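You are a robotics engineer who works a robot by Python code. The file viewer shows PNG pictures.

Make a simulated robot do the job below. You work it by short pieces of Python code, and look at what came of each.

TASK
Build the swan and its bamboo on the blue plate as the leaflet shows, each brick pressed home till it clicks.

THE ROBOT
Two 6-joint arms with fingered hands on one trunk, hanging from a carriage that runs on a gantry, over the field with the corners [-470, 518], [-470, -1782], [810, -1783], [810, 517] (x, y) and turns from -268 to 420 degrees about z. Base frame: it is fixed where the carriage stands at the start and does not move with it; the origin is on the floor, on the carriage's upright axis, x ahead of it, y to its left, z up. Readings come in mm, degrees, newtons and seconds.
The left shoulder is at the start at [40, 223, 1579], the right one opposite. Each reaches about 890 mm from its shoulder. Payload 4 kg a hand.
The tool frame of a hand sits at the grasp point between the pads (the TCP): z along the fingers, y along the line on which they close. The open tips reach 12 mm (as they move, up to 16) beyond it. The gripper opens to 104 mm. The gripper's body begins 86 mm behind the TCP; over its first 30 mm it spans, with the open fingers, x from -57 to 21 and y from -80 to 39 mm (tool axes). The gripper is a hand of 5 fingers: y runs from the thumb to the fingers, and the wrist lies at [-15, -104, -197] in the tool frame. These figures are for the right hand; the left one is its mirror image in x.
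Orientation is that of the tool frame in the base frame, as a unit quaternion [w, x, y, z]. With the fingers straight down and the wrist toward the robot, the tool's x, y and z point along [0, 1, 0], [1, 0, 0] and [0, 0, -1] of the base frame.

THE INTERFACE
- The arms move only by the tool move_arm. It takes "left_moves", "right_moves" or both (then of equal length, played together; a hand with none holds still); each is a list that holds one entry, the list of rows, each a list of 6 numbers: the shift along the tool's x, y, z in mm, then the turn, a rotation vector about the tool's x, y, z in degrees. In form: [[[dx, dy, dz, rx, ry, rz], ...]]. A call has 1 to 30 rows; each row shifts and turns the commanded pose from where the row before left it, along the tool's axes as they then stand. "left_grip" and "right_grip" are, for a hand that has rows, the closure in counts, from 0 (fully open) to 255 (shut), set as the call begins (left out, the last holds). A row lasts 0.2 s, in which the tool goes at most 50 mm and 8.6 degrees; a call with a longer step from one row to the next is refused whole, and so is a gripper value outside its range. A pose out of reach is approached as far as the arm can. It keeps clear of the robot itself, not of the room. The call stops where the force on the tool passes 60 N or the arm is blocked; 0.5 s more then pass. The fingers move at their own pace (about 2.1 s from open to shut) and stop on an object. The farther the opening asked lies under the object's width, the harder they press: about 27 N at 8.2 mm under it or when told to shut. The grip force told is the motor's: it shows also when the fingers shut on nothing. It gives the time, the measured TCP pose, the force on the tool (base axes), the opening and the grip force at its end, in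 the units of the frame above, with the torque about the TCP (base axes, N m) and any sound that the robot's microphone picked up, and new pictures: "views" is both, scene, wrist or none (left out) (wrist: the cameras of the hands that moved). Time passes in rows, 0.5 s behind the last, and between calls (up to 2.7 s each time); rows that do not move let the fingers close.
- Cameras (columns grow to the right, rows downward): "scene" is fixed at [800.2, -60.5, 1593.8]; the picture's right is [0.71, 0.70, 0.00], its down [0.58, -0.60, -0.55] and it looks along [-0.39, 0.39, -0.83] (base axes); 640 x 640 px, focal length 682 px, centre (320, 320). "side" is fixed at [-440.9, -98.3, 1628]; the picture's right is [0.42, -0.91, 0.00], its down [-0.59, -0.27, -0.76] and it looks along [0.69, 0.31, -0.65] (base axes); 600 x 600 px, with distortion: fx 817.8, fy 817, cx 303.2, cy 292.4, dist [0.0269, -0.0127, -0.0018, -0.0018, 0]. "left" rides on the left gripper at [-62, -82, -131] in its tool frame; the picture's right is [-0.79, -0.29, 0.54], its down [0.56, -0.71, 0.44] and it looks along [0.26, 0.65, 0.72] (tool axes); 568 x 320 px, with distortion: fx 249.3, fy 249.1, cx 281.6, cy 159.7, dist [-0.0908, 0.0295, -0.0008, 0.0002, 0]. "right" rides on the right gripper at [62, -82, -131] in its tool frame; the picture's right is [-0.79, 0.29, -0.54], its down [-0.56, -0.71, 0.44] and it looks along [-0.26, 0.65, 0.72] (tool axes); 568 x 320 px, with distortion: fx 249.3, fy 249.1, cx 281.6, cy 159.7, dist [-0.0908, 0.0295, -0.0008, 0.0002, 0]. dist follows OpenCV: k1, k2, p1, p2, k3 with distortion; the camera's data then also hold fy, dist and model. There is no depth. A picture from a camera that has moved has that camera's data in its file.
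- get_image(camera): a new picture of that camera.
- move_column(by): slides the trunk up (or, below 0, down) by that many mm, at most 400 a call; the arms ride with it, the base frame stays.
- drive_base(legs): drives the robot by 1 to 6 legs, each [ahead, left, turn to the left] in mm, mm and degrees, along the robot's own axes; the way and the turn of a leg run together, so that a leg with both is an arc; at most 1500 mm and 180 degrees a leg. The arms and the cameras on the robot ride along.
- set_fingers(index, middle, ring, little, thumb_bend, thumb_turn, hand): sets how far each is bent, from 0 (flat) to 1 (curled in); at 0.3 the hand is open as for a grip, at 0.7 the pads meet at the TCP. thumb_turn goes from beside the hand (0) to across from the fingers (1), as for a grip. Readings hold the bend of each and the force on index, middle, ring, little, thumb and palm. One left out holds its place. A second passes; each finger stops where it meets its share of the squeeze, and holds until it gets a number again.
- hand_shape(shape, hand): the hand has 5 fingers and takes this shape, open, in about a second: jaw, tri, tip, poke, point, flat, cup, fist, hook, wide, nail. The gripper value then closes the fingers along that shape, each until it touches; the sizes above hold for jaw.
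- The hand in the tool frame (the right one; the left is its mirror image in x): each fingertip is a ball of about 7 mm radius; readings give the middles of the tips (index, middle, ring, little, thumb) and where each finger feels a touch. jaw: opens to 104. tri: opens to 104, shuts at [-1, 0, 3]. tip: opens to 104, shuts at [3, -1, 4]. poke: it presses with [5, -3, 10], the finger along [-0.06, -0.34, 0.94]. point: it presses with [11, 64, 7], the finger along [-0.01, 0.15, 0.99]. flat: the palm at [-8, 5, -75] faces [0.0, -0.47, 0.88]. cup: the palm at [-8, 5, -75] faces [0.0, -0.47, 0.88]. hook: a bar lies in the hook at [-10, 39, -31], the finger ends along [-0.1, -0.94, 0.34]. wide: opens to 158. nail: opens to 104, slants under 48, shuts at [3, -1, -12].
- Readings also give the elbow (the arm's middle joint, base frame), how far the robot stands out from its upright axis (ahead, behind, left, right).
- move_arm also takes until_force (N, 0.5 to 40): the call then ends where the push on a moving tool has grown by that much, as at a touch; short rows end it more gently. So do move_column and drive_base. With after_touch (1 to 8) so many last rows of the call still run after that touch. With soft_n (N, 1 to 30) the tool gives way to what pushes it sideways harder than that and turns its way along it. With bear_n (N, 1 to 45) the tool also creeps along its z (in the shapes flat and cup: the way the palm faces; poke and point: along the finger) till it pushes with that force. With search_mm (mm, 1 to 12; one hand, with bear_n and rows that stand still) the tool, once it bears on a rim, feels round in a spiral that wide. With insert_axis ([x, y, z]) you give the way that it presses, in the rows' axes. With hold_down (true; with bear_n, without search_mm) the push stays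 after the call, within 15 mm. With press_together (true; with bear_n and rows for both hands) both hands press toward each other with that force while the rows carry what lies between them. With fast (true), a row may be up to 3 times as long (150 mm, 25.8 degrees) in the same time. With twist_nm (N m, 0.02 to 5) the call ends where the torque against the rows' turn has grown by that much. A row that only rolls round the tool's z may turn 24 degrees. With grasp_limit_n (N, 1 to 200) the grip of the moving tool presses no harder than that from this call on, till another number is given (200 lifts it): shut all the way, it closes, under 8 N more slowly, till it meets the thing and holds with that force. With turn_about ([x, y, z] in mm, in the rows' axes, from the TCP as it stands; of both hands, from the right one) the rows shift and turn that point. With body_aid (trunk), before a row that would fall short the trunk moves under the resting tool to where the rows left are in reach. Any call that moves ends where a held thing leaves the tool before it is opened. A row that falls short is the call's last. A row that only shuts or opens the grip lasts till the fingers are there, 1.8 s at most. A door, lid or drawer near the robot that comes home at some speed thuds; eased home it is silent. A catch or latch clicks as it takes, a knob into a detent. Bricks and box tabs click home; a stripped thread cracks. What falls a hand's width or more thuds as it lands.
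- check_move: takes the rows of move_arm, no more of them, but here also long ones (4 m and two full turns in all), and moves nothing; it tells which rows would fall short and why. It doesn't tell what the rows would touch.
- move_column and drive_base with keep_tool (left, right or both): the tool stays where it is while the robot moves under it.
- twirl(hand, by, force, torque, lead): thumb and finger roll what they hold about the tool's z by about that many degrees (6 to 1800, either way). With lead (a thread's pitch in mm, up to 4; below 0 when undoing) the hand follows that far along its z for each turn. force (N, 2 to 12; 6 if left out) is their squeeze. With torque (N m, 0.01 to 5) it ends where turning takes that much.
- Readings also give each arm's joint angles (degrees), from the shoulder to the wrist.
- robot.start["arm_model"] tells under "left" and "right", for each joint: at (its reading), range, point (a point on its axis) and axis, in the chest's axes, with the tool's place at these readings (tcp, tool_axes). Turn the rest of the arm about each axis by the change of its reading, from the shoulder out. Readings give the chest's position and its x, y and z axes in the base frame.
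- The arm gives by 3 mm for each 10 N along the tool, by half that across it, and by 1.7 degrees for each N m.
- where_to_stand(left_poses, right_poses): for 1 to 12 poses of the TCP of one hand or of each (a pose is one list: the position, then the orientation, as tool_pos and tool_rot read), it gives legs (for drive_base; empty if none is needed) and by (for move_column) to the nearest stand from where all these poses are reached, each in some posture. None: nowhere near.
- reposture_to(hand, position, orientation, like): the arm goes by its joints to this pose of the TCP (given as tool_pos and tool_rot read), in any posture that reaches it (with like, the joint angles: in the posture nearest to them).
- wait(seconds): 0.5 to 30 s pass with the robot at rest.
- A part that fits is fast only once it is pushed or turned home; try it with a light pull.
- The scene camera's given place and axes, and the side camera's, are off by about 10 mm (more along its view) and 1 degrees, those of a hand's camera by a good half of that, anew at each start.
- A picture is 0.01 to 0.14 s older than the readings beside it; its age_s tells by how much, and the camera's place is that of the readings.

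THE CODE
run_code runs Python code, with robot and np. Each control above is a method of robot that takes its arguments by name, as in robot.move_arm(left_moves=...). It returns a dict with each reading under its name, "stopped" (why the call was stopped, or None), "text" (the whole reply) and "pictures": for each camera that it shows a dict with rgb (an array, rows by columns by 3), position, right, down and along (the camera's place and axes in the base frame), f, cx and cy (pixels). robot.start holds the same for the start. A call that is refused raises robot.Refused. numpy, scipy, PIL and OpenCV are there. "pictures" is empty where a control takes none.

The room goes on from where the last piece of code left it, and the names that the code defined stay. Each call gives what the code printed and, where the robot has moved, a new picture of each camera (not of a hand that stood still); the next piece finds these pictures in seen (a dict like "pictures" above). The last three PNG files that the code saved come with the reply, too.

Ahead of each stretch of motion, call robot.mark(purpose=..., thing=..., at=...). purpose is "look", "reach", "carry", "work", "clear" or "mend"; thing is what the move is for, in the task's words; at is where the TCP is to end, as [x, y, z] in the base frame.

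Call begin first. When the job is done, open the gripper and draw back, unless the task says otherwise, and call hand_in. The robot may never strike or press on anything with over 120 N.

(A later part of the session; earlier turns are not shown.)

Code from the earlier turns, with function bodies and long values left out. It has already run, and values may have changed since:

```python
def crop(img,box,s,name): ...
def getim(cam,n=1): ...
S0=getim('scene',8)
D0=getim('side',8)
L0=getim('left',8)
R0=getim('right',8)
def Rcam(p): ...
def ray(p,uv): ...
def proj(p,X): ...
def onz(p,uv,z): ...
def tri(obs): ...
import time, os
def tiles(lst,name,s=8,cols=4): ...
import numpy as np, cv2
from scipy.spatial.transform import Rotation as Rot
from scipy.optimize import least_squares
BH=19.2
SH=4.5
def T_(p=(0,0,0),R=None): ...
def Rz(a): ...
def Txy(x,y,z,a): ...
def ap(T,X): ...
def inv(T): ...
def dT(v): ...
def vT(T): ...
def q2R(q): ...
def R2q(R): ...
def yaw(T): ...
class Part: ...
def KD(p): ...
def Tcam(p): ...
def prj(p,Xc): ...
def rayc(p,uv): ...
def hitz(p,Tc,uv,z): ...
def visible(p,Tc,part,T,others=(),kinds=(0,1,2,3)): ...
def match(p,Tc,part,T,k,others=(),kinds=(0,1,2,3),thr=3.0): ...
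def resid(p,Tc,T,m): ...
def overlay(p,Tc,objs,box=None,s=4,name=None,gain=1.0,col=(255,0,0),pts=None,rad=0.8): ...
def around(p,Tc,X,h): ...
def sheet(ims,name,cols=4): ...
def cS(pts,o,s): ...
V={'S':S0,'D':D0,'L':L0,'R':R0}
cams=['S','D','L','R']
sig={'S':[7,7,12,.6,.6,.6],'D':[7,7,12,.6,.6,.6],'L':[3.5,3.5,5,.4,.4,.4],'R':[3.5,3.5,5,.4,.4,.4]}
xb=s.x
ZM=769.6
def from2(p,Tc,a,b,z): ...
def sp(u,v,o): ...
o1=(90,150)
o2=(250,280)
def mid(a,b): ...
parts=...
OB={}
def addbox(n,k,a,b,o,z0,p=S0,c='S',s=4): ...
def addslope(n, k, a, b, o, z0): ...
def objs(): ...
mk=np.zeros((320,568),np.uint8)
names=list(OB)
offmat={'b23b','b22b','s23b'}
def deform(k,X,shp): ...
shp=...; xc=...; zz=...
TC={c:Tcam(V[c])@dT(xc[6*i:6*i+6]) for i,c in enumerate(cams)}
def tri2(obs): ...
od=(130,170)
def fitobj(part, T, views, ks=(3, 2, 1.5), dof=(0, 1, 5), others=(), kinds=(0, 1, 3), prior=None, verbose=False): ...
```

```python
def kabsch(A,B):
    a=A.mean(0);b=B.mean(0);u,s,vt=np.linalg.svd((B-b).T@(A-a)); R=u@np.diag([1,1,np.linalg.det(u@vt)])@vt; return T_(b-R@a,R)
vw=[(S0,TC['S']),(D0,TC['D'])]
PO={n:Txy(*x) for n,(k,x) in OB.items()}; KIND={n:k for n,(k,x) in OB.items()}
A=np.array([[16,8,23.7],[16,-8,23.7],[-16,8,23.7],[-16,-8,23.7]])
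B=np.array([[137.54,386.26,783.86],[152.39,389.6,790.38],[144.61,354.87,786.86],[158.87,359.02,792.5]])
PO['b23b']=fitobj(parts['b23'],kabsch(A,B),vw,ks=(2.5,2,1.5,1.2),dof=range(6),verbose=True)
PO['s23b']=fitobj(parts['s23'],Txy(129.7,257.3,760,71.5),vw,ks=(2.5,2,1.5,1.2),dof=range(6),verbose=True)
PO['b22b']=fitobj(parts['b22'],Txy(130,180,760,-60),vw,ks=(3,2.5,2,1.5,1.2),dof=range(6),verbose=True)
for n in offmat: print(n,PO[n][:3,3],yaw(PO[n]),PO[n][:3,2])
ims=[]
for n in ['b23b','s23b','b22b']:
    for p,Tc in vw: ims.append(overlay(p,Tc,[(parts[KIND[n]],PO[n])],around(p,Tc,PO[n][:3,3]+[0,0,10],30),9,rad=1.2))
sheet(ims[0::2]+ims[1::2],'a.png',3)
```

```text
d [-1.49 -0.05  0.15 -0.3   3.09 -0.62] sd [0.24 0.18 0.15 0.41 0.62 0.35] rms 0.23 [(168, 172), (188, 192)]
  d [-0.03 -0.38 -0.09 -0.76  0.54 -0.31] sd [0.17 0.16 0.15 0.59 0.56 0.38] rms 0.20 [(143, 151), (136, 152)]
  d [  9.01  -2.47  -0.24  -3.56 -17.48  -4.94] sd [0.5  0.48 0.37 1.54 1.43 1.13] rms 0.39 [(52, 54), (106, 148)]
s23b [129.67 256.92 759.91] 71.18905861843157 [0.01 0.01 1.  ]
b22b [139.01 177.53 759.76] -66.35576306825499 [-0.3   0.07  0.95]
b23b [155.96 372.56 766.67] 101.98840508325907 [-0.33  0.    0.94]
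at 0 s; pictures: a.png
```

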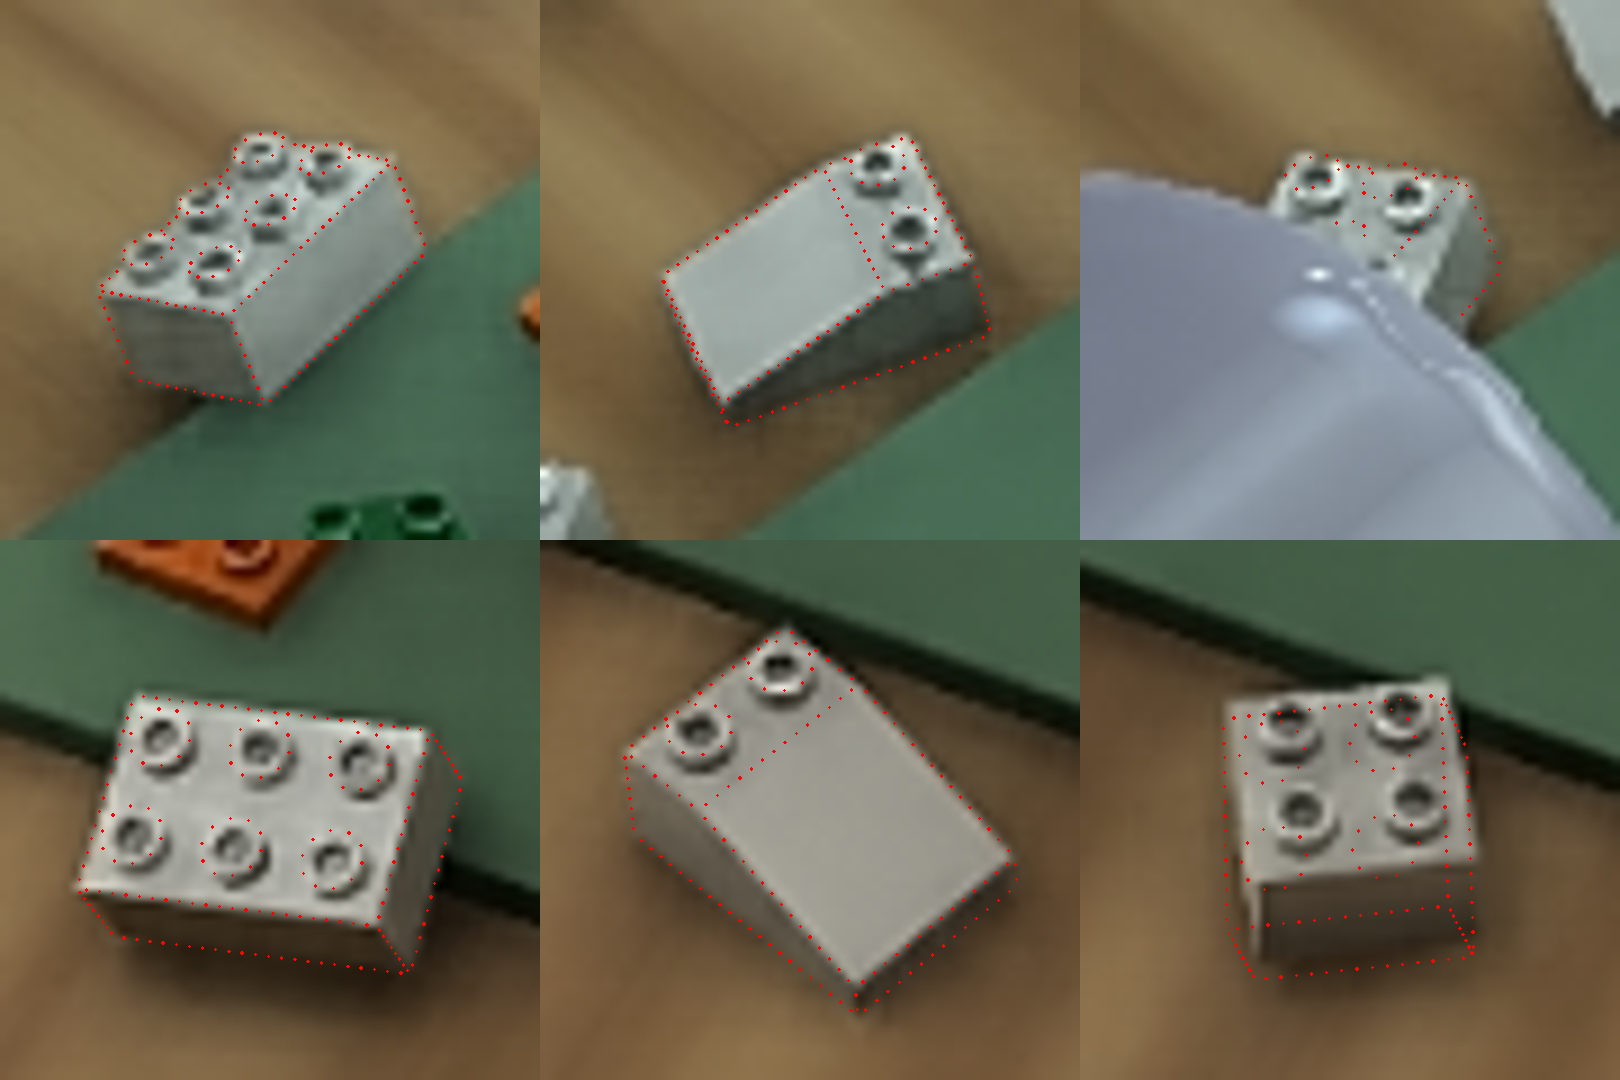

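```python
PO['b22b']=fitobj(parts['b22'],Txy(132.5,178,760,-58),vw,ks=(4,3,2,1.5,1.2),dof=(0,1,5),verbose=True); print(PO['b22b'][:3,3],yaw(PO['b22b']))
overlay(D0,TC['D'],[(parts['b22'],PO['b22b'])],around(D0,TC['D'],PO['b22b'][:3,3]+[0,0,10],30),9,'a.png',rad=1.2)
print({k:robot.start[k] for k in robot.start if k not in('pictures','text','arm_model')})
AM=robot.start['arm_model']
JI=[0,1,3,4,5,6]
def fk(hand,q,full=False):
    m=AM[hand]; T=np.eye(4); pts=[]
    for j in range(7):
        p=np.array(m['point'][j]); pts.append(ap(T,p))
        if j==2: continue
        a=np.array(m['axis'][j]); a=a/np.linalg.norm(a); th=np.radians(q[j]-m['at'][j])
        K=np.array([[0,-a[2],a[1]],[a[2],0,-a[0]],[-a[1],a[0],0]]); R=np.eye(3)+np.sin(th)*K+(1-np.cos(th))*K@K
        T=T@T_(p-R@p,R)
        if full: pts[-1]=(pts[-1],T[:3,:3]@a)
    Tt=T@T_(m['tcp'],np.array(m['tool_axes']).T)
    return (Tt,pts) if full else Tt
def ik(hand,Tt,q0,it=40):
    q=np.array(q0,float); rg=np.array(AM[hand]['range'])
    for i in range(it):
        T,pts=fk(hand,q,True)
        e=np.r_[Tt[:3,3]-T[:3,3],200*cv2.Rodrigues(Tt[:3,:3]@T[:3,:3].T)[0].ravel()]
        if np.linalg.norm(e)<0.3: break
        J=np.array([np.r_[np.cross(pts[j][1],T[:3,3]-pts[j][0]),200*pts[j][1]] for j in JI]).T
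        dq=np.degrees(J.T@np.linalg.solve(J@J.T+25*np.eye(6),e)); dq*=min(1,20/np.abs(dq).max())
        q[JI]+=dq; q=np.clip(q,rg[:,0],rg[:,1])
    return q,np.linalg.norm(e)
def Rdown(th):
    c,s_=np.cos(np.radians(th)),np.sin(np.radians(th)); return np.array([[-s_,c,0],[c,s_,0],[0,0,-1.]])
for h in ('left','right'):
    T,pts=fk(h,AM[h]['at'],True); print(h,[ap(inv(T),p[0]) for j,p in enumerate(pts) if j!=2])
# leaflet corners
for a,b in [((340+8/4,615/4),(343/4,40+1195/4)),((340+818/4,1220/4),(918/4,40+628/4))]:
    print(tri2([(S0,TC['S'],np.array([a])),(D0,TC['D'],np.array([b]))]))
print(tri2([(S0,TC['S'],np.array([[340+511/4,103/4]])),(D0,TC['D'],np.array([[133/4,40+440/4]]))]))
print(tri2([(S0,TC['S'],np.array([[340+396/4,337/4]])),(D0,TC['D'],np.array([[262/4,40+638/4]]))]))
print(hitz(D0,TC['D'],[[578/4,40+33/4]],1000),hitz(D0,TC['D'],[[578/4,40+33/4]],1050))
```

```text
d [6.11 0.66 0.78] sd [0.15 0.13 0.57] rms 0.31 [(59, 59), (139, 143)]
[138.61 178.66 760.  ] -57.21994047971611
{'stopped': None, 't': 0.0, 'left_tool_pos': [296.2, 433.0, 1004.5], 'left_tool_rot': [0.0, 0.707, 0.708, 0.0], 'left_wrist_force': [0.2, -0.9, 0.2], 'left_wrist_torque': [0.01, 0.01, -0.02], 'left_width': 103.5, 'left_grip_force': 0.0, 'left_shape': 'jaw', 'left_bend': [0.3, 0.3, 0.3, 0.3, 0.3, 0.98], 'left_finger forces': [0.0, 0.1, 0.0, 0.0, 0.1, 0.0], 'left_fingertips': [[-11.3, 57.9, 3.2], [9.8, 59.0, 3.9], [31.0, 59.3, -0.1], [54.9, 55.9, -18.8], [0.3, -58.8, 1.6]], 'left_joint angles': [-35.5, 34.8, 0.0, 105.9, 18.8, -31.8, 17.4], 'left_elbow': [-102.4, 417.8, 1330.7], 'right_tool_pos': [622.8, 16.6, 1011.5], 'right_tool_rot': [0.001, 0.707, 0.708, 0.0], 'right_wrist_force': [0.8, 0.0, 0.2], 'right_wrist_torque': [0.01, 0.01, -0.01], 'right_width': 103.8, 'right_grip_force':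 0.0, 'right_shape': 'jaw', 'right_bend': [0.3, 0.3, 0.3, 0.3, 0.3, 0.98], 'right_finger forces': [0.0, 0.0, 0.0, 0.0, 0.0, 0.0], 'right_fingertips': [[10.6, 57.6, 3.2], [-9.7, 59.7, 4.4], [-30.9, 58.9, 0.3], [-54.8, 54.3, -18.1], [0.0, -59.3, 2.5]], 'right_joint angles': [33.6, -16.1, 0.0, 41.6, 155.0, 40.9, -161.6], 'right_elbow': [246.9, -126.8, 1320.8], 'trunk travel left (down, up)': [-752.0, 48.0], 'robot x, y, heading': [2.6, -0.5, -0.1], 'stands out': [698.0, 171.0, 495.0, 292.0], 'chest position': [-1.1, 0.2, 1577.4], 'chest axes': [[1.0, 0.0, 0.0], [0.0, 1.0, 0.0], [0.0, 0.0, 1.0]]}
left [array([-279.74, -255.02, -573.9 ]), array([-209.04, -254.95, -573.85]), array([ -12.58, -394.35, -326.32]), array([ -11.5 , -311.2 , -264.86]), array([  15.04, -104.43, -197.27]), array([  14.98,  -71.36, -153.35])]
right [array([-168.66, -582.44, -567.54]), array([-239.26, -582.44, -567.53]), array([-143.93, -374.07, -309.02]), array([-117.93, -288.27, -257.62]), array([ -15.02, -104.38, -197.31]), array([ -15.02,  -71.28, -153.31])]
[228.25 574.   761.7 ]
[649.98 555.83 763.34]
[343.31 699.69 996.7 ]
[341.15 657.45 921.19]
[[ 697.43  735.38 1000.  ]] [[ 607.27  669.36 1050.  ]]
at 0 s; pictures: a.png
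```

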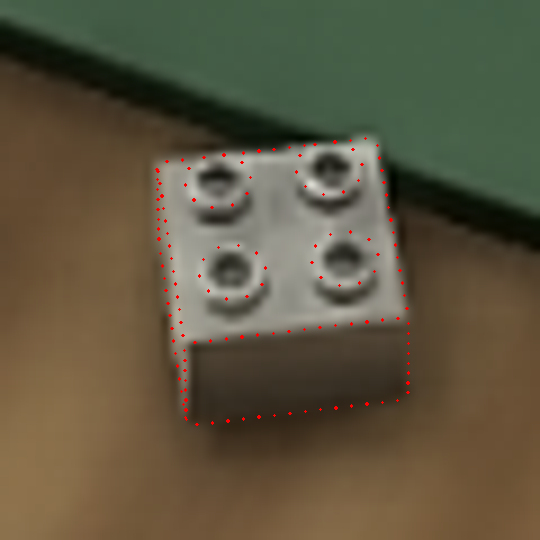

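```python
PT=6.4
def slot(u,v,lev,a=0): return Txy(u,v,PT+lev,a)
SL={'B':slot(-24,0,0),'A':slot(-24,-32,0),'C':slot(40,-16,0),'Wf':slot(8,0,19.2),'Wn':slot(8,-32,19.2),'T':slot(48,-16,19.2),
    'N1':slot(-32,-16,19.2),'N2':slot(-32,-16,38.4),'O':slot(-40,-16,57.6),'H':slot(-32,-16,64.0,180),'G1':slot(48,48,0),'G2':slot(48,48,19.2)}
def G(th,x=0,y=0,z=18): return T_((x,y,z),Rdown(th))
def thof(T): return np.degrees(np.arctan2(T[1,1],T[0,1]))
jobs=[('right','b23a','B',0,0),('left','b23b','A',0,0),('right','b24','C',90,0),('left','s23a','Wf',-90,0),('left','s23b','Wn',0,0),
      ('left','s22b','T',90,0),('right','b22a','N1',90,0),('left','b22b','N2',90,0),('left','or','O',90,0),('right','s22a','H',-90,0),('left','g1','G1',0,0),('left','g2','G2',0,0)]
poses=[]
for h,n,sl,th,_ in jobs:
    a=PO[n]@G(th); b=PO['plate']@SL[sl]@G(th); poses+= [(h,n,a),(h,sl,b)]
    print(h,n,sl,a[:3,3],round(thof(a)),b[:3,3],round(thof(b)))
Q0={'left':np.array([0,20,0,80,0,-40,0.]),'right':np.array([0,20,0,80,0,-40,0.])}
def margin(h,q):
    rg=np.array(AM[h]['range']); m=np.minimum(q-rg[:,0],rg[:,1]-q)[JI]; return min(m.min(),abs(q[5])-8,q[3]-15)
def evalst(st,poses,verbose=False):
    Ti=inv(Txy(*st)); mm=[]
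    for h,n,T in poses:
        for dz in (0,80):
            Tt=Ti@T_((0,0,dz))@T; q,e=ik(h,Tt,Q0[h]); m=margin(h,q) if e<1 else -e/5-1; mm.append(m)
            if verbose and dz==0: print(h,n,np.round(q),round(m))
    return min(mm),np.mean(np.minimum(mm,35))
t0=time.time(); res=[]
for x in (0,80,160,240):
  for y in (-80,0,80,160):
    for a in (15,35,55):
      for z in (1330,1420):
        if time.time()-t0>100: break
        res.append((*evalst((x,y,z,a),poses),x,y,z,a))
res.sort(reverse=True); print(len(res)); print(np.array(res[:15]))
```

```text
right b23a B [446.79 142.03 788.34] 79 [470.03 267.03 794.74] 25
left b23b A [149.96 372.58 783.64] 102 [483.59 238.05 794.74] 25
right b24 C [713.73 294.64 788.34] 67 [534.78 279.65 794.74] 115
left s23a Wf [347.39 222.03 788.34] 104 [499.02 280.59 813.94] -65
left s23b Wn [129.84 257.16 777.91] 71 [512.57 251.6  813.94] 25
left s22b T [307.28 415.35 788.34] 5 [542.03 283.04 813.94] 115
right b22a N1 [592.38 128.04 788.34] 88 [469.56 249.15 813.94] 115
left b22b N2 [138.61 178.66 778.  ] 33 [469.56 249.15 833.14] 115
left or O [215.79 413.33 788.34] 88 [462.31 245.76 852.34] 115
right s22a H [738.04 162.27 788.34] 88 [469.56 249.15 858.74] 115
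left g1 G1 [250.95 250.92 788.34] 38 [514.92 341.01 794.74] 25
left g2 G2 [228.92 334.93 788.34] 54 [514.92 341.01 813.94] 25
59
[[ -47.93  -10.56    0.     80.   1420.     15.  ]
 [ -52.9    -3.59   80.    -80.   1420.     35.  ]
 [ -53.92   -9.72   80.      0.   1420.     35.  ]
 [ -53.94   -3.91    0.      0.   1420.     15.  ]
 [ -56.54   -9.19  160.      0.   1420.     35.  ]
 [ -59.47  -18.      0.    160.   1420.     15.  ]
 [ -61.95   -1.93    0.    -80.   1420.     15.  ]
 [ -61.98   -8.42   80.    -80.   1330.     35.  ]
 [ -62.14  -18.77   80.    160.   1420.     15.  ]
 [ -62.52   -9.96    0.    -80.   1330.     35.  ]
 [ -62.57   -2.5   160.    -80.   1420.     35.  ]
 [ -62.62  -11.6    80.     80.   1420.     15.  ]
 [ -66.93   -8.11  160.    -80.   1420.     55.  ]
 [ -68.85  -14.14    0.      0.   1420.     35.  ]
 [ -73.15  -18.54   80.     80.   1420.     35.  ]]
at 0 s; pictures: none, as the robot has not moved
```

```python
def fkb(hand,Q):
    m=AM[hand]; N=len(Q); R=np.tile(np.eye(3),(N,1,1)); t=np.zeros((N,3)); Ps=[];As=[]
    for j in JI:
        p=np.array(m['point'][j]); a=np.array(m['axis'][j]); a=a/np.linalg.norm(a); th=np.radians(Q[:,j]-m['at'][j])
        Ps.append(R@p+t); As.append(R@a)
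        K=np.array([[0,-a[2],a[1]],[a[2],0,-a[0]],[-a[1],a[0],0]]); Rj=np.eye(3)+np.sin(th)[:,None,None]*K+(1-np.cos(th))[:,None,None]*(K@K)
        t=t+np.einsum('nij,nj->ni',R,p-Rj@p); R=R@Rj
    return R@np.array(m['tcp'])+t, R@np.array(m['tool_axes']).T, np.stack(Ps,1), np.stack(As,1)
def ikb(hand,TT,Q,it=40):
    Q=np.array(Q,float); rg=np.array(AM[hand]['range'])
    for i in range(it):
        p,R,Ps,As=fkb(hand,Q)
        e=np.c_[TT[:,:3,3]-p,200*Rot.from_matrix(TT[:,:3,:3]@R.transpose(0,2,1)).as_rotvec()]
        J=np.concatenate([np.cross(As,p[:,None]-Ps),200*As],2).transpose(0,2,1)
        dq=np.degrees(np.einsum('nji,nj->ni',J,np.linalg.solve(J@J.transpose(0,2,1)+25*np.eye(6),e[...,None])[...,0]))
        dq*=np.minimum(1,20/(np.abs(dq).max(1)+1e-9))[:,None]
        Q[:,JI]+=dq; Q=np.clip(Q,rg[:,0],rg[:,1])
    return Q,np.linalg.norm(e,axis=1)
# reach map in the chest frame: continuous yaw range from the yaw-0 posture
def yawrange(hand,X,seed):
    N=len(X); TT=np.tile(np.eye(4),(N,1,1)); TT[:,:3,3]=X; TT[:,:3,:3]=Rdown(0)
    Qc,e0=ikb(hand,TT,np.tile(seed,(N,1))); out=[]
    for sg in (-1,1):
        Q=Qc.copy(); ok=e0<1; lim=np.zeros(N)
        for th in range(10,200,10):
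            TT[:,:3,:3]=Rdown(sg*th); Qn,e=ikb(hand,TT,Q,10); ok&=(e<2)&(np.abs(Qn-Q).max(1)<45); lim[ok]=sg*th; Q=Qn
        out.append(lim)
    return out[0],out[1],e0<1
xs=np.arange(100,701,100); ys=np.arange(600,-301,-100)
for dz in (-700,-600,-500):
    X=np.array([(x,y,dz) for x in xs[::-1] for y in ys]); lo,hi,ok=yawrange('left',X,Q0['left'])
    print('left dz',dz,' y:',ys)
    for i,x in enumerate(xs[::-1]): print(x,' '.join(('%4d..%-4d'%(lo[k],hi[k]) if ok[k] else '    --    ') for k in range(i*len(ys),(i+1)*len(ys))))
```

```text
left dz -700  y: [ 600  500  400  300  200  100    0 -100 -200 -300]
700     --         --         --         --         --         --         --         --         --         --    
600     --         --         --         --         --         --         --         --         --         --    
500     --         --      -20..70    -50..70    -60..60    -60..40    -10..10       --         --         --    
400     --      -30..110   -70..130  -100..130  -120..120  -120..70       --         --         --         --    
300  -10..120   -60..160  -150..180  -170..170  -170..160  -190..30       --         --         --         --    
200  -20..10   -140..10   -160..170  -170..170  -170..0       0..30       --         --         --         --    
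100  -20..20   -150..70   -160..0    -170..0    -160..0        --         --         --         --         --    
left dz -600  y: [ 600  500  400  300  200  100    0 -100 -200 -300]
700     --         --         --         --         --         --         --         --         --         --    
600     --         --      -20..70    -50..70    -60..60    -60..40       --         --         --         --    
500    0..80    -40..110   -70..120  -100..130  -120..120  -120..10       --         --         --         --    
400  -30..130   -80..170  -160..180  -170..170  -170..160      --         --         --         --         --    
300  -60..180  -150..180  -140..160  -130..150  -130..40       --         --         --         --         --    
200 -140..0    -160..170  -150..160  -140..150  -130..20       --         --         --         --         --    
100 -190..0        --         --     -150..170  -150..10       --         --         --         --         --    
left dz -500  y: [ 600  500  400  300  200  100    0 -100 -200 -300]
700     --         --        0..0     -20..50    -30..40    -30..20       --         --         --         --    
600     --      -30..90    -60..100   -80..110   -90..100   -90..10       --         --         --         --    
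500  -30..120   -70..150  -120..180  -120..140  -120..140      --         --         --         --         --    
400  -70..170  -120..140  -110..120  -110..120  -100..10       --         --         --         --         --    
300     --      -30..120  -130..120  -120..120  -100..0        --         --         --         --         --    
200     --         --         --     -130..130      --         --         --         --         --         --    
100     --         --         --         --         --         --         --         --         --         --
at 0 s; pictures: none, as the robot has not moved
```

```python
def solveall(hand,TT):
    # best-margin solution on the q6<0 branch
    N=len(TT); rg=np.array(AM[hand]['range']); best=np.full(N,-99.); Qb=np.zeros((N,7))
    th=np.degrees(np.arctan2(TT[:,1,1],TT[:,0,1])); sgn=1 if hand=='left' else -1
    for a,b in((0,0),(1,1),(-1,-1),(1,-1),(-1,1)):
        Q=np.tile([0,15,0,80,0,-60,0.],(N,1)); Q[:,4]=a*40; Q[:,6]=b*90
        Q,e=ikb(hand,TT,Q,22)
        m=np.minimum(Q-rg[:,0],rg[:,1]-Q)[:,JI].min(1); m=np.minimum(m,-Q[:,5]-10); m=np.minimum(m,Q[:,3]-15); m=np.where(e<1,m,-e/5-1)
        k=m>best; best[k]=m[k]; Qb[k]=Q[k]
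    return Qb,best
alts={'j1':[('b23a','B',t) for t in(0,90,-90)],'j2':[('b23b','A',0)],'j3':[('b24','C',t) for t in(90,-90)],'j4':[('s23a','Wf',t) for t in(90,-90)],'j5':[('s23b','Wn',0)],
 'T':[('s22b','T',t) for t in(90,-90)],'H':[('s22a','H',t) for t in(90,-90)],'O':[('or','O',t) for t in(90,-90)]}
pl=[];lab=[]
for j,L in alts.items():
    for n,sl,t in L: pl+=[PO[n]@G(t),PO['plate']@SL[sl]@G(t)]; lab.append((j,n,sl,t))
for n in('b22a','b22b','g1','g2'):
    for t in (0,90,180,-90): pl+=[PO[n]@G(t)]*2; lab.append((n,n,'',t))
for t in (90,-90): pl+=[PO['plate']@SL['N1']@G(t)]*2; lab.append(('N','','N',t))
pl+=[PO['plate']@SL['G1']@G(0)]*2; lab.append(('G','','G',0))
pl=np.array(pl); grp=[l[0] for l in lab]
sts=[(x,y,z,a) for x in (120,180,240) for y in (-120,-60,0,60) for z in (1350,1400,1450) for a in (-15,0,15)]
t0=time.time()
TT=np.concatenate([inv(Txy(*s_))@pl for s_ in sts]); Qa,ma=solveall('left',TT); ma=ma.reshape(len(sts),-1,2).min(2)
gs=list(dict.fromkeys(grp)); gm=np.array([ma[:,[i for i,g in enumerate(grp) if g==gg]].max(1) for gg in gs]).T
print(time.time()-t0,gs)
for i in np.argsort(-gm.min(1))[:12]: print(sts[i],np.round(gm[i]))
```

```text
8.282488822937012 ['j1', 'j2', 'j3', 'j4', 'j5', 'T', 'H', 'O', 'b22a', 'b22b', 'g1', 'g2', 'N', 'G']
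(180, -60, 1450, -15) [13.  2. 22. 18.  2.  5.  7. 11. 39. 13. 20. 13. 28. 19.]
(240, -120, 1400, 15) [18.  4. 15. 15.  1.  5.  2. 34. 18. 12. 19. 22. 35. 33.]
(240, 0, 1450, -15) [ 6.  1. 21. 14.  0. 10. 17.  4. 30.  9. 16.  8. 22. 20.]
(240, 60, 1450, -15) [ 0.  1. 29. 10.  0. 12. 21.  2. 21.  2. 18.  9. 25. 22.]
(180, 0, 1450, -15) [11.  3. 21. 18.  4. 10. -1.  8. 31. 14. 23. 14. 31. 24.]
(180, -120, 1450, -15) [15.  2. 25. 23.  2. -2. 13. 16. 42. 11. 20. 14. 26. 12.]
(180, 60, 1450, -15) [ 2.  2. 15. 13.  2. 12. -2.  6. 24.  3. 23. 16. 34. 27.]
(240, -60, 1450, -15) [ 6.  0. 23. 11. -2.  6. 15.  8. 39.  7. 14.  7. 21. 15.]
(240, -120, 1450, 0) [18.  5. 26. 25.  2. -2. 12. 24. 31. 14. 26. 22. 38. 16.]
(240, 0, 1450, 0) [ 4.  2. 11. 10.  2. -3. -2. 14. 18. 12. 20. 20. 38. 21.]
(180, -60, 1400, 0) [13.  0. 18. 18. -3. -2. -3. 13. 25. 16. 13. 21. 37. 32.]
(240, -60, 1450, 0) [14.  4. 18. 18.  2. -3.  5. 18. 26. 15. 23. 20. 37. 19.]
at 0 s; pictures: none, as the robot has not moved
```

```python
sts=[(x,y,z,a) for x in (160,210,260,310) for y in (-220,-170,-120,-70) for z in (1350,1390,1430) for a in (5,15,25)]
TT=np.concatenate([inv(Txy(*s_))@pl for s_ in sts]); Qa,ma=solveall('left',TT); Qa=Qa.reshape(len(sts),-1,2,7); ma=ma.reshape(len(sts),-1,2).min(2)
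gm=np.array([ma[:,[i for i,g in enumerate(grp) if g==gg]].max(1) for gg in gs]).T
print(gs)
o=np.argsort(-gm.min(1))
for i in o[:8]: print(sts[i],np.round(gm[i]))
i=o[0]
for k,l in enumerate(lab): print(l,round(ma[i,k]),np.round(Qa[i,k,0][JI]),np.round(Qa[i,k,1][JI]))
# neighbouring white table: its near edge seen in both fixed cameras
def plane(p,Tc,a,b):
    v=rayc(p,[a,b])@Tc[:3,:3].T; n=np.cross(v[0],v[1]); return n/np.linalg.norm(n),Tc[:3,3]
n1,c1=plane(S0,TC['S'],(490,612),(638,402)); n2,c2=plane(D0,TC['D'],(200,137),(492,206))
for y in (100,400):
    xz=np.linalg.solve([[n1[0],n1[2]],[n2[0],n2[2]]],[n1@c1-n1[1]*y,n2@c2-n2[1]*y]); print('white table edge',y,xz)
print(hitz(S0,TC['S'],[[425,630],[240,440]],760), hitz(D0,TC['D'],[[492,206]],xz[1]))
```

```text
['j1', 'j2', 'j3', 'j4', 'j5', 'T', 'H', 'O', 'b22a', 'b22b', 'g1', 'g2', 'N', 'G']
(310, -220, 1430, 15) [25.  6. 28. 31.  2. 18. 13. 17. 27.  9. 23. 28. 44. 19.]
(310, -170, 1430, 15) [27.  6. 23. 24.  1. 10.  9. 19. 20. 10. 22. 25. 45. 21.]
(260, -220, 1430, 5) [18.  5. 30. 29.  1. 10. 20. 12. 29. 13. 21. 21. 44. 13.]
(310, -120, 1430, 15) [23.  4. 16. 17. -1.  5.  4. 28. 20.  9. 20. 25. 42. 23.]
(260, -170, 1430, 5) [21.  3. 29. 26. -1.  2. 15. 19. 26. 13. 24. 23. 41. 17.]
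(260, -120, 1430, 5) [23.  2. 23. 23. -2. -1. 11. 24. 26. 13. 23. 22. 39. 20.]
(310, -170, 1390, 25) [28.  1. 15. 17. -3. 10.  1. 24. 11.  8. 27. 26. 28. 35.]
(310, -220, 1390, 25) [28. -3. 19. 25.  1. 19.  5. 20. 19. 10. 29. 28. 28. 33.]
('j1', 'b23a', 'B', 0) 16 [-31.  -7.  93. -50. -52.  88.] [-31.  24.  94.   7. -27.  23.]
('j1', 'b23a', 'B', 90) 8 [  -8.   -4.   82.  -20. -107.  154.] [-13.   7.  83. -30. -79. 109.]
('j1', 'b23a', 'B', -90) 25 [-37.  19. 105.  38. -35. -36.] [ -11.   37.   78.   78.  -73. -100.]
('j2', 'b23b', 'A', 0) 6 [ -57.   40.   61.  -85.  -16. -146.] [-30.  19.  96.   3. -30.  22.]
('j3', 'b24', 'C', 90) 28 [ 17.   5.  48. -34. -45.  72.] [ -2.   6.  73. -31. -80. 108.]
('j3', 'b24', 'C', -90) -19 [  39.   14.   31.   34. -100. -143.] [   3.   32.   67.   71.  -78. -102.]
('j4', 's23a', 'Wf', 90) 31 [ -31.   43.   91.   83.  -66. -110.] [ -9.   8.  83. -29. -83. 107.]
('j4', 's23a', 'Wf', -90) 30 [-36.   7.  95. -35. -65. 110.] [ -6.  38.  77.  78. -76. -98.]
('j5', 's23b', 'Wn', 0) 2 [-64.  30.  73. -83. -23. 166.] [-27.  20.  97.   6. -35.  21.]
('T', 's22b', 'T', 90) 18 [-35.  55.  63. 137. -28. -94.] [ -2.   6.  76. -31. -83. 106.]
('T', 's22b', 'T', -90) 17 [ -6.  35.  60.  24. -93. 155.] [  2.  33.  71.  72. -80. -99.]
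('H', 's22a', 'H', 90) -7 [  36.    7.   34.   38.  -87. -120.] [-20.  46.  97.  84. -68. -88.]
('H', 's22a', 'H', -90) 13 [ 20. -10.  40. -53. -62. 102.] [-17.   6.  98. -31. -90. 104.]
('O', 'or', 'O', 90) 17 [-49.  39.  74. -24. -29. 125.] [-18.   5.  98. -31. -89. 104.]
('O', 'or', 'O', -90) -6 [  15.   45.    4.   67.  -88. -172.] [-21.  46.  97.  83. -68. -88.]
('b22a', 'b22a', '', 0) 27 [-16.   4.  95.  18. -44. -24.] [-16.   4.  95.  18. -44. -24.]
('b22a', 'b22a', '', 90) 10 [ -7. -13.  75. -54. -64.  94.] [ -7. -13.  75. -54. -64.  94.]
('b22a', 'b22a', '', 180) 4 [  18.   -7.   52.  -15. -106.  168.] [  18.   -7.   52.  -15. -106.  168.]
('b22a', 'b22a', '', -90) 21 [   8.   10.   73.   45.  -94. -112.] [   8.   10.   73.   45.  -94. -112.]
('b22b', 'b22b', '', 0) 7 [ -59.   47.   85.  119.  -41. -136.] [ -59.   47.   85.  119.  -41. -136.]
('b22b', 'b22b', '', 90) -7 [-66.  27.  96.  83.  16. -42.] [-66.  27.  96.  83.  16. -42.]
('b22b', 'b22b', '', 180) 8 [-58.   9.  92. -35. -57. 140.] [-58.   9.  92. -35. -57. 140.]
('b22b', 'b22b', '', -90) 9 [ -49.   30.   99.   40.  -83. -163.] [ -49.   30.   99.   40.  -83. -163.]
('g1', 'g1', '', 0) 3 [ -59.   40.   80. -108.  -13.  167.] [ -59.   40.   80. -108.  -13.  167.]
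('g1', 'g1', '', 90) 23 [-43.  16.  96. -20. -74. 131.] [-43.  16.  96. -20. -74. 131.]
('g1', 'g1', '', 180) 12 [ -32.   36.   92.   49.  -94. -160.] [ -32.   36.   92.   49.  -94. -160.]
('g1', 'g1', '', -90) 18 [ -48.   53.   85.  115.  -43. -119.] [ -48.   53.   85.  115.  -43. -119.]
('g2', 'g2', '', 0) 3 [-56.  43.  72. -91. -14. 169.] [-56.  43.  72. -91. -14. 169.]
('g2', 'g2', '', 90) 28 [-38.  30.  89.   2. -78. 142.] [-38.  30.  89.   2. -78. 142.]
('g2', 'g2', '', 180) 10 [ -26.   45.   72.   68.  -87. -162.] [ -26.   45.   72.   68.  -87. -162.]
('g2', 'g2', '', -90) 24 [ -42.   55.   63.  134.  -50. -126.] [ -42.   55.   63.  134.  -50. -126.]
('N', '', 'N', 90) 28 [-15.   5.  89. -32. -83. 108.] [-15.   5.  89. -32. -83. 108.]
('N', '', 'N', -90) 44 [-15.  39.  87.  79. -71. -95.] [-15.  39.  87.  79. -71. -95.]
('G', '', 'G', 0) 19 [-19.  29.  84.  22. -29.  13.] [-19.  29.  84.  22. -29.  13.]
white table edge 100 [848.67 746.  ]
white table edge 400 [833.84 753.52]
[[804.03 100.62 760.  ]
 [488.9  107.27 760.  ]] [[837.62 105.1  753.52]]
at 0 s; pictures: none, as the robot has not moved
```

```python
print(gs)
sts=[(x,y,z,a) for (y,a) in ((0,0),(-60,0),(-120,0)) for z in (1400,1440) for x in (0,60,120,180,240,300)]
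TT=np.concatenate([inv(Txy(*s_))@pl for s_ in sts]); Qa,ma=solveall('left',TT); Qa=Qa.reshape(len(sts),-1,2,7); ma=ma.reshape(len(sts),-1,2).min(2)
gm=np.array([ma[:,[i for i,g in enumerate(grp) if g==gg]].max(1) for gg in gs]).T
for i in range(len(sts)): print(sts[i],np.round(gm[i]).astype(int))
src2=r'''
ST={}
def upd(r):
    for k,v in r.items():
        if k not in('pictures',): ST[k]=v
    return r
def tool(h='left'): return T_(ST[h+'_tool_pos'],q2R(ST[h+'_tool_rot']))
def chest(): return T_(ST['chest position'],np.array(ST['chest axes']).T)
def path(T0,T1,h0=0,h1=0,dyaw=None,v=42.,w=7.8,r0=0.0,r1=1.0,ease=True):
    p0,p1=T0[:3,3],T1[:3,3]; up=np.array([0,0,1.])
    if dyaw is None: dyaw=(thof(T1)-thof(T0)+180)%360-180
    rv=Rot.from_matrix(Rz(-dyaw)@T1[:3,:3]@T0[:3,:3].T).as_rotvec()
    s=np.linspace(0,1,401)[:,None]
    if h0 or h1: P=(1-s)**3*p0+3*(1-s)**2*s*(p0+up*h0)+3*(1-s)*s*s*(p1+up*h1)+s**3*p1
    else: P=p0+(p1-p0)*s
    u=np.clip((s[:,0]-r0)/(r1-r0),0,1)
    if h0 or h1: u=u*u*(3-2*u)
    ang=np.hypot(dyaw,np.degrees(np.linalg.norm(rv)))
    c=np.r_[0,np.cumsum(np.maximum(np.linalg.norm(np.diff(P,axis=0),axis=1)/v,np.diff(u)*ang/w)+1e-9)]
    n=int(np.ceil(c[-1]+(1.0 if ease and c[-1]>1.2 else 0))); n=max(n,1)
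    wt=np.ones(n)
    if ease and n>2: wt[0]=wt[-1]=0.5
    cs=np.cumsum(wt)/wt.sum()*c[-1]; out=[]
    for ci in cs:
        ui=np.interp(ci,c,u); out.append(T_([np.interp(ci,c,P[:,k]) for k in range(3)],Rz(ui*dyaw)@Rot.from_rotvec(ui*rv).as_matrix()@T0[:3,:3]))
    return out
def torows(T0,Ts):
    rows=[]
    for T in Ts: rows.append([round(float(a),3) for a in vT(inv(T0)@T)]); T0=T
    return rows
def simik(Ts,h='left',q=None,C=None):
    q=np.array([ST[h+'_joint angles'] if q is None else q],float); Ci=inv(chest() if C is None else C); rg=np.array(AM[h]['range']); out=[]
    for T in Ts:
        qn,e=ikb(h,(Ci@T)[None],q,12); out.append(np.r_[qn[0][JI],e[0],np.abs(qn-q).max(),np.minimum(qn[0]-rg[:,0],rg[:,1]-qn[0])[JI].min()]); q=qn
    out=np.array(out); print('  ik: end',np.round(out[-1,:6]),'err %.1f step %.0f margin %.0f q6min %.0f'%(out[:,6].max(),out[:,7].max(),out[:,8].min(),np.abs(out[:,4]).min()))
    return q[0]
def show(r,h='left'):
    T=tool(h); print('t %.1f stop:%s pos %s th %.2f z-axis %s F %s M %s w %s gf %s ff %s'%(r['t'],r['stopped'],T[:3,3],thof(T),np.round(T[:3,2]*57.3,2),ST[h+'_wrist_force'],ST[h+'_wrist_torque'],ST[h+'_width'],ST[h+'_grip_force'],ST[h+'_finger forces']))
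    ex={k:v for k,v in r.items() if k not in robot.start}
    if ex: print('   extra',ex)
def go(Ts,T0=None,**kw):
    rows=torows(tool() if T0 is None else T0,Ts)
    r=upd(robot.move_arm(left_moves=[rows],**kw)); show(r); return r
def mark(p,thing,T): robot.mark(purpose=p,thing=thing,at=[round(float(a),1) for a in (T[:3,3] if np.ndim(T)==2 else T)])
def up(T,d): return T_((0,0,d))@T
def gripval(w): return int(round(np.clip(255*(1-w/104.),0,255)))
'''
open('mot.py','w').write(src2); exec(src2); upd(robot.start); None
```

```text
['j1', 'j2', 'j3', 'j4', 'j5', 'T', 'H', 'O', 'b22a', 'b22b', 'g1', 'g2', 'N', 'G']
(0, 0, 1400, 0) [  7  14 -18  14   5  -2 -26  33   9  22  33  27  33  26]
(60, 0, 1400, 0) [  5  12 -23  13   6  14 -22  31  17  13  26  21  35  27]
(120, 0, 1400, 0) [  3   7   4  11   5   7 -13  20  18  10  17  24  37  28]
(180, 0, 1400, 0) [ 1  0 11  9 -4  1 -4 10 18  9  8 22 33 28]
(240, 0, 1400, 0) [ -2 -12  14   8 -16   3  18   2  17   9  14  18  27  29]
(300, 0, 1400, 0) [ -2 -21  15   6 -25   5  14  -9  16   2  13  10  23  24]
(0, 0, 1440, 0) [  9  15 -23   5   8  -4 -32  33  11  24  36  27  32  26]
(60, 0, 1440, 0) [  7  14 -26  13   9  12 -24  35   9  17  30  22  34  27]
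(120, 0, 1440, 0) [  6  12 -19  12  10   5 -17  27  19  12  21  25  35  27]
(180, 0, 1440, 0) [ 4  0 12 11  5 -1 -9 19 18 12 13 27 37 27]
(240, 0, 1440, 0) [ 3  0 11  9  1 -2 14 12 17 12 19 20 36 23]
(300, 0, 1440, 0) [ 3 -3 23  8 -6 -1 22  6 17  7 18 14 27 18]
(0, -60, 1400, 0) [ 16  21 -19  20  15  -2 -26  35  15  20  35  31  39  33]
(60, -60, 1400, 0) [ 15  14 -26  19  13  10 -17  34  14  12  25  22  40  35]
(120, -60, 1400, 0) [ 14   6   3  18   5   0 -14  22  25  12  15  29  44  35]
(180, -60, 1400, 0) [13  0 18 18 -3 -2 -3 13 25 16 13 21 37 32]
(240, -60, 1400, 0) [ 12 -13  18  17 -15   2  22   5  24   9  20  17  31  28]
(300, -60, 1400, 0) [ 12 -21  17   9 -25   4  15   0  25   2  12   9  21  22]
(0, -60, 1440, 0) [ 17  22 -24  12  17  -3 -30  37  16  25  39  31  39  25]
(60, -60, 1440, 0) [ 16  19 -13  19  17   8 -25  41  15  17  29  25  42  27]
(120, -60, 1440, 0) [ 15  12 -20  19  10   0 -12  31  25  17  21  28  45  27]
(180, -60, 1440, 0) [ 15  -2  18  18   5  -2 -10  22  25  20  16  27  45  25]
(240, -60, 1440, 0) [14  2 18 18  1 -4 10 15 26 13 22 19 36 21]
(300, -60, 1440, 0) [14 -2 18 15 -6 -3 21 10 26  7 17 14 26 15]
(0, -120, 1400, 0) [ 25  21 -21  22  21  -2 -26  34  21  19  35  30  39  31]
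(60, -120, 1400, 0) [ 25  13  -9  22  13   5 -15  40  21  10  24  23  41  32]
(120, -120, 1400, 0) [ 25   6 -13  19   5  -5 -15  29  28  15  20  32  47  31]
(180, -120, 1400, 0) [26 -2 22 18 -3 -5  3 19 25 15 23 21 42 28]
(240, -120, 1400, 0) [ 23 -12  21  17 -15  -2  24  11  25   7  19  15  31  23]
(300, -120, 1400, 0) [ 14 -20  22  16 -25   0  12   7  27   1  10   8  22  16]
(0, -120, 1440, 0) [ 25  26 -27   5  25  -7 -30  32  18  24  38  32  40  21]
(60, -120, 1440, 0) [ 25  19 -17  25  17   5 -21  38  21  16  30  25  44  24]
(120, -120, 1440, 0) [ 25   9 -13  26  10   0 -12  38  25  20  23  29  48  24]
(180, -120, 1440, 0) [ 24  -5  14  24   5  -4 -11  30  31  20  23  29  48  22]
(240, -120, 1440, 0) [19  3 26 23  1 -2 15 23 30 13 24 20 36 17]
(300, -120, 1440, 0) [13  1 26 17 -6 -6 18 16 31  7 16 13 26 11]
at 0 s; pictures: none, as the robot has not moved
```

```python
Tg=PO['b23a']@G(0,z=19)
mark('reach','first white 2x3 brick',up(Tg,55))
r=upd(robot.drive_base(legs=[[60,-100,0]])); show(r); print(ST['robot x, y, heading'],ST['chest position'],ST['chest axes'])
r=upd(robot.hand_shape(shape='tri',hand='left')); show(r); print(ST['left_fingertips'],ST['left_bend'])
Ts=path(tool(),up(Tg,55+168)); simik(Ts); rows=torows(tool(),Ts); print(len(rows))
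print(robot.check_move(left_moves=[rows])['text'])
```

```text
t 1.4 stop:None pos [ 355.9  339.3 1005. ] th 0.00 z-axis [  0.08  -0.08 -57.3 ] F [0.6, 0.2, -0.3] M [0.02, 0.01, 0.0] w 103.9 gf 0.0 ff [0.1, 0.0, 0.0, 0.0, 0.0, 0.0]
[61.0, -93.0, -0.4] [59.9, -92.4, 1578.5] [[1.0, -0.0018, 0.0001], [0.0018, 1.0, -0.0001], [-0.0001, 0.0001, 1.0]]
t 2.4 stop:None pos [ 356.   339.  1005.1] th -0.00 z-axis [  0.08   0.08 -57.3 ] F [-0.7, -0.1, -0.5] M [0.01, -0.01, 0.01] w 104.0 gf 0.0 ff [0.0, 0.0, 0.0, 0.0, 0.0, 0.1]
[[-11.3, 57.9, 3.2], [9.8, 59.0, 3.9], [25.5, -7.1, -52.6], [42.1, -10.0, -56.5], [0.3, -58.8, 1.6]] [0.3, 0.3, 0.93, 0.92, 0.3, 0.98]
  ik: end [ -5. -20.  84. -58. -77.  89.] err 0.0 step 9 margin 3 q6min 34
12
left hand would fall short: row 9, 10, 11, 12 (row 9: the arm would meet the robot's body; short by 10.0 mm and 4.0 degrees; another posture of the arm reaches the last pose; with body_aid the robot looks for a place from which the rows are in reach)
left fingertips at the last pose, as now bent (base frame): [[469.0, 197.0, 1010.0], [448.0, 202.0, 1009.0], [420.0, 141.0, 1065.0], [403.0, 141.0, 1069.0], [435.0, 85.0, 1011.0]]
at 2 s; pictures: scene, right, left, side
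```

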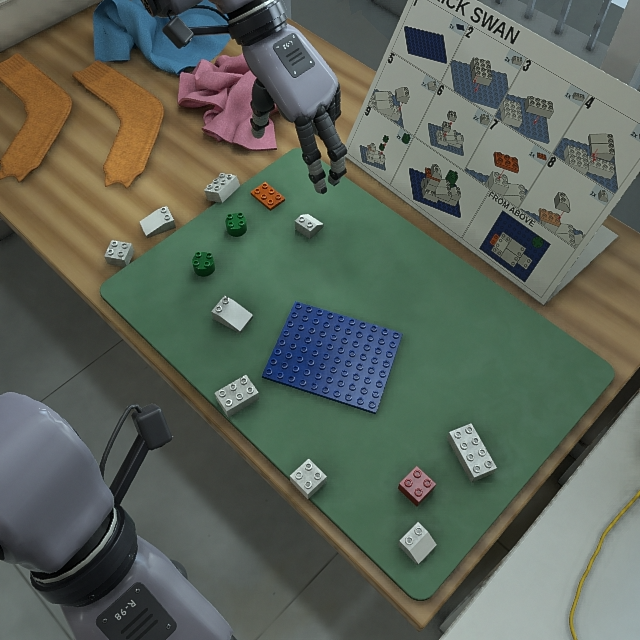

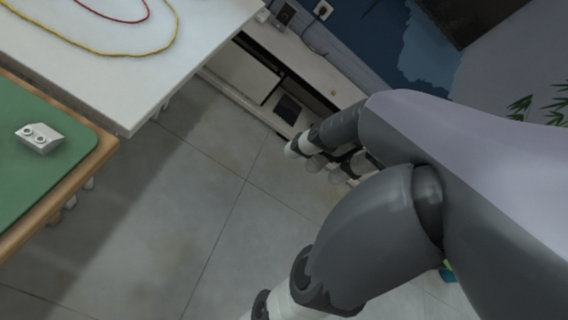

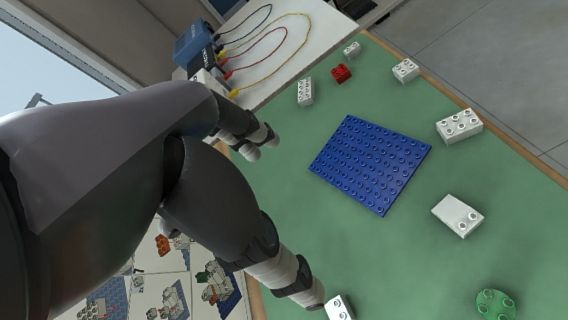

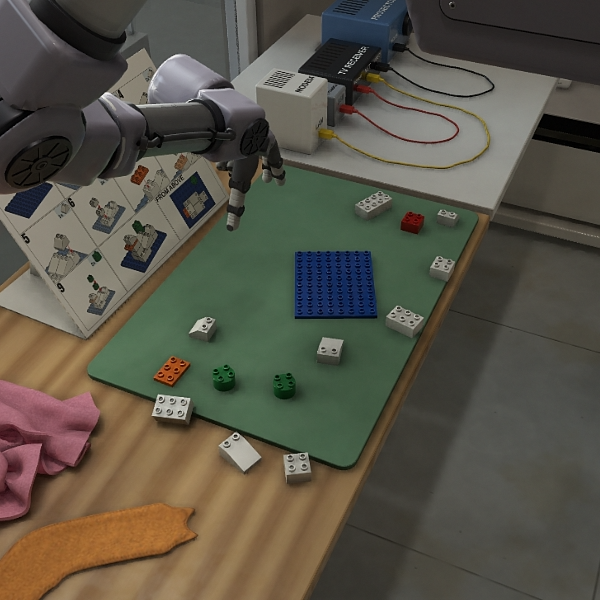

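```python
LOG=[]
def snap(cam='left',n=3,tag=''):
    p=getim(cam,n); p['tool']=tool(); p['tips']=np.array(ST['left_fingertips']); p['tag']=tag; p['cam']=cam; p['t']=ST['t']; return p
L1=snap(); print(vT(inv(L1['tool'])@Tcam(L1)), vT(inv(T_(robot.start['left_tool_pos'],q2R(robot.start['left_tool_rot'])))@Tcam(L0)))
S1=getim('scene',4); D1=getim('side',4)
for stx in (60,250):
    TT=inv(Txy(stx,-93,1410,0))@pl; Qa,ma=solveall('left',TT); Qa=Qa.reshape(-1,2,7); ma=ma.reshape(-1,2)
    print('stand',stx)
    for k,l in enumerate(lab):
        if stx==60 or l[0] in('j3','j4','H','T','b22a','N'): print(l,np.round(ma[k]),np.round(Qa[k,0][JI]),np.round(Qa[k,1][JI]))
```

```text
[ -63.31  -81.41 -132.2   -35.11  -47.39 -140.85] [ -62.68  -83.29 -131.8   -35.06  -47.53 -140.73]
stand 60
('j1', 'b23a', 'B', 0) [ 6. 30.] [ -3. -17.  72. -57. -71.  98.] [-10.   7.  87. -14. -45.  35.]
('j1', 'b23a', 'B', 90) [-3. 21.] [  22.   -9.   49.  -12. -109.  172.] [ 13.  -2.  60. -35. -91. 121.]
('j1', 'b23a', 'B', -90) [21. 43.] [-14.  -2.  96.   7. -46. -16.] [  4.  25.  77.  62. -72. -79.]
('j2', 'b23b', 'A', 0) [15. 26.] [-51.  17.  96. -36. -49. 148.] [ -8.   3.  86. -18. -45.  35.]
('j3', 'b24', 'C', 90) [-11.  23.] [ 38.   2.  22. -38. -47.  87.] [ 27.  -0.  39. -33. -84. 124.]
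('j3', 'b24', 'C', -90) [-29.  42.] [  44.   12.   33.   31.  -94. -130.] [ 19.  22.  57.  59. -73. -87.]
('j4', 's23a', 'Wf', 90) [43. 23.] [-16.  26.  97.  62. -72. -83.] [ 17.  -0.  57. -33. -92. 119.]
('j4', 's23a', 'Wf', -90) [14. 41.] [-12.  -9.  84. -45. -85. 112.] [  9.  26.  73.  62. -74. -80.]
('j5', 's23b', 'Wn', 0) [14. 28.] [-52.  -1.  99. -51. -46. 107.] [ -4.   5.  85. -15. -49.  33.]
('T', 's22b', 'T', 90) [ 7. 23.] [-38.  39.  91.  26. -17.  16.] [ 27.  -0.  42. -33. -88. 122.]
('T', 's22b', 'T', -90) [-3. 40.] [   3.   26.   67.   24. -109.  172.] [ 19.  23.  60.  59. -75. -84.]
('H', 's22a', 'H', 90) [-24.  39.] [  59.    6.    2.   38.  -66. -110.] [ -1.  28.  93.  62. -76. -67.]
('H', 's22a', 'H', -90) [-16.  14.] [ 58.  -7.   2. -55. -45. 133.] [  10.   -4.   75.  -38. -101.  114.]
('O', 'or', 'O', 90) [28. 14.] [-38.  23.  96. -20. -65. 112.] [   9.   -5.   75.  -38. -101.  115.]
('O', 'or', 'O', -90) [39. 40.] [ -27.   51.   78.   96.  -71. -122.] [ -2.  28.  94.  61. -75. -67.]
('b22a', 'b22a', '', 0) [18. 18.] [ 10.  -5.  68.  -6. -41.   0.] [ 10.  -5.  68.  -6. -41.   0.]
('b22a', 'b22a', '', 90) [8. 8.] [ 33. -13.  23. -52. -71. 120.] [ 33. -13.  23. -52. -71. 120.]
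('b22a', 'b22a', '', 180) [-15. -15.] [  42.   -6.   25.   -2. -103. -172.] [  42.   -6.   25.   -2. -103. -172.]
('b22a', 'b22a', '', -90) [-3. -3.] [  49.    5.   11.   43.  -69. -115.] [  49.    5.   11.   43.  -69. -115.]
('b22b', 'b22b', '', 0) [12. 12.] [-54.  23. 114.  59. -40. -76.] [-54.  23. 114.  59. -40. -76.]
('b22b', 'b22b', '', 90) [9. 9.] [-57.  -2.  96. -75. -20.  99.] [-57.  -2.  96. -75. -20.  99.]
('b22b', 'b22b', '', 180) [5. 5.] [-38. -18.  97. -48. -81. 132.] [-38. -18.  97. -48. -81. 132.]
('b22b', 'b22b', '', -90) [9. 9.] [ -32.    7.  107.   27. -106. -145.] [ -32.    7.  107.   27. -106. -145.]
('g1', 'g1', '', 0) [23. 23.] [-43.   4. 101. -37. -35.  68.] [-43.   4. 101. -37. -35.  68.]
('g1', 'g1', '', 90) [19. 19.] [-20.  -4.  93. -33. -96. 130.] [-20.  -4.  93. -33. -96. 130.]
('g1', 'g1', '', 180) [6. 6.] [ -15.   20.   96.   43. -109. -138.] [ -15.   20.   96.   43. -109. -138.]
('g1', 'g1', '', -90) [25. 25.] [-41.  35. 108.  66. -41. -65.] [-41.  35. 108.  66. -41. -65.]
('g2', 'g2', '', 0) [22. 22.] [-44.  16.  99. -34. -43.  90.] [-44.  16.  99. -34. -43.  90.]
('g2', 'g2', '', 90) [11. 11.] [ -20.   12.   93.   -9. -104.  146.] [ -20.   12.   93.   -9. -104.  146.]
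('g2', 'g2', '', 180) [22. 22.] [ -21.   38.   91.   67.  -93. -130.] [ -21.   38.   91.   67.  -93. -130.]
('g2', 'g2', '', -90) [11. 11.] [-48.  47. 102.  82. -21. -60.] [-48.  47. 102.  82. -21. -60.]
('N', '', 'N', 90) [19. 19.] [ 11.  -4.  65. -37. -94. 119.] [ 11.  -4.  65. -37. -94. 119.]
('N', '', 'N', -90) [42. 42.] [  2.  24.  84.  60. -73. -74.] [  2.  24.  84.  60. -73. -74.]
('G', '', 'G', 0) [32. 32.] [ -1.  16.  76.  -3. -42.  32.] [ -1.  16.  76.  -3. -42.  32.]
stand 250
('j3', 'b24', 'C', 90) [26. 22.] [  7.   3.  65. -36. -61.  82.] [ -9.  -1.  85. -34. -93. 119.]
('j3', 'b24', 'C', -90) [-7. 46.] [  51.   17.    3.   38.  -84. -145.] [-20.  36.  96.  72. -60. -77.]
('j4', 's23a', 'Wf', 90) [17. 20.] [-49.  35. 112.  70. -50. -89.] [-16.  -0.  94. -34. -95. 117.]
('j4', 's23a', 'Wf', -90) [12. 36.] [-41. -11. 101. -48. -72. 118.] [-30.  42. 103.  75. -54. -74.]
('T', 's22b', 'T', 90) [-2. 19.] [-65.  51.  99. 104.  12. -50.] [ -9.  -0.  88. -33. -96. 117.]
('T', 's22b', 'T', -90) [-2. 45.] [ -35.   38.   95.   41.  -95. -172.] [-21.  38.  98.  73. -61. -74.]
('H', 's22a', 'H', 90) [31. 25.] [  29.    9.   46.   45.  -84. -105.] [-41.  48. 118.  71. -47. -62.]
('H', 's22a', 'H', -90) [11. 16.] [ 19. -12.  46. -50. -75. 110.] [-21.  -7. 106. -40. -99. 112.]
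('b22a', 'b22a', '', 0) [15. 15.] [-21.  -8. 100.  -5. -41.  -5.] [-21.  -8. 100.  -5. -41.  -5.]
('b22a', 'b22a', '', 90) [3. 3.] [ -7. -20.  76. -60. -75. 105.] [ -7. -20.  76. -60. -75. 105.]
('b22a', 'b22a', '', 180) [-5. -5.] [  14.   -9.   63.   -8. -114. -172.] [  14.   -9.   63.   -8. -114. -172.]
('b22a', 'b22a', '', -90) [26. 26.] [ -2.   8.  90.  45. -89. -93.] [ -2.   8.  90.  45. -89. -93.]
('N', '', 'N', 90) [17. 17.] [-20.  -6.  97. -39. -93. 117.] [-20.  -6.  97. -39. -93. 117.]
('N', '', 'N', -90) [31. 31.] [-35.  39. 109.  70. -52. -71.] [-35.  39. 109.  70. -52. -71.]
at 2 s; pictures: none, as the robot has not moved
```

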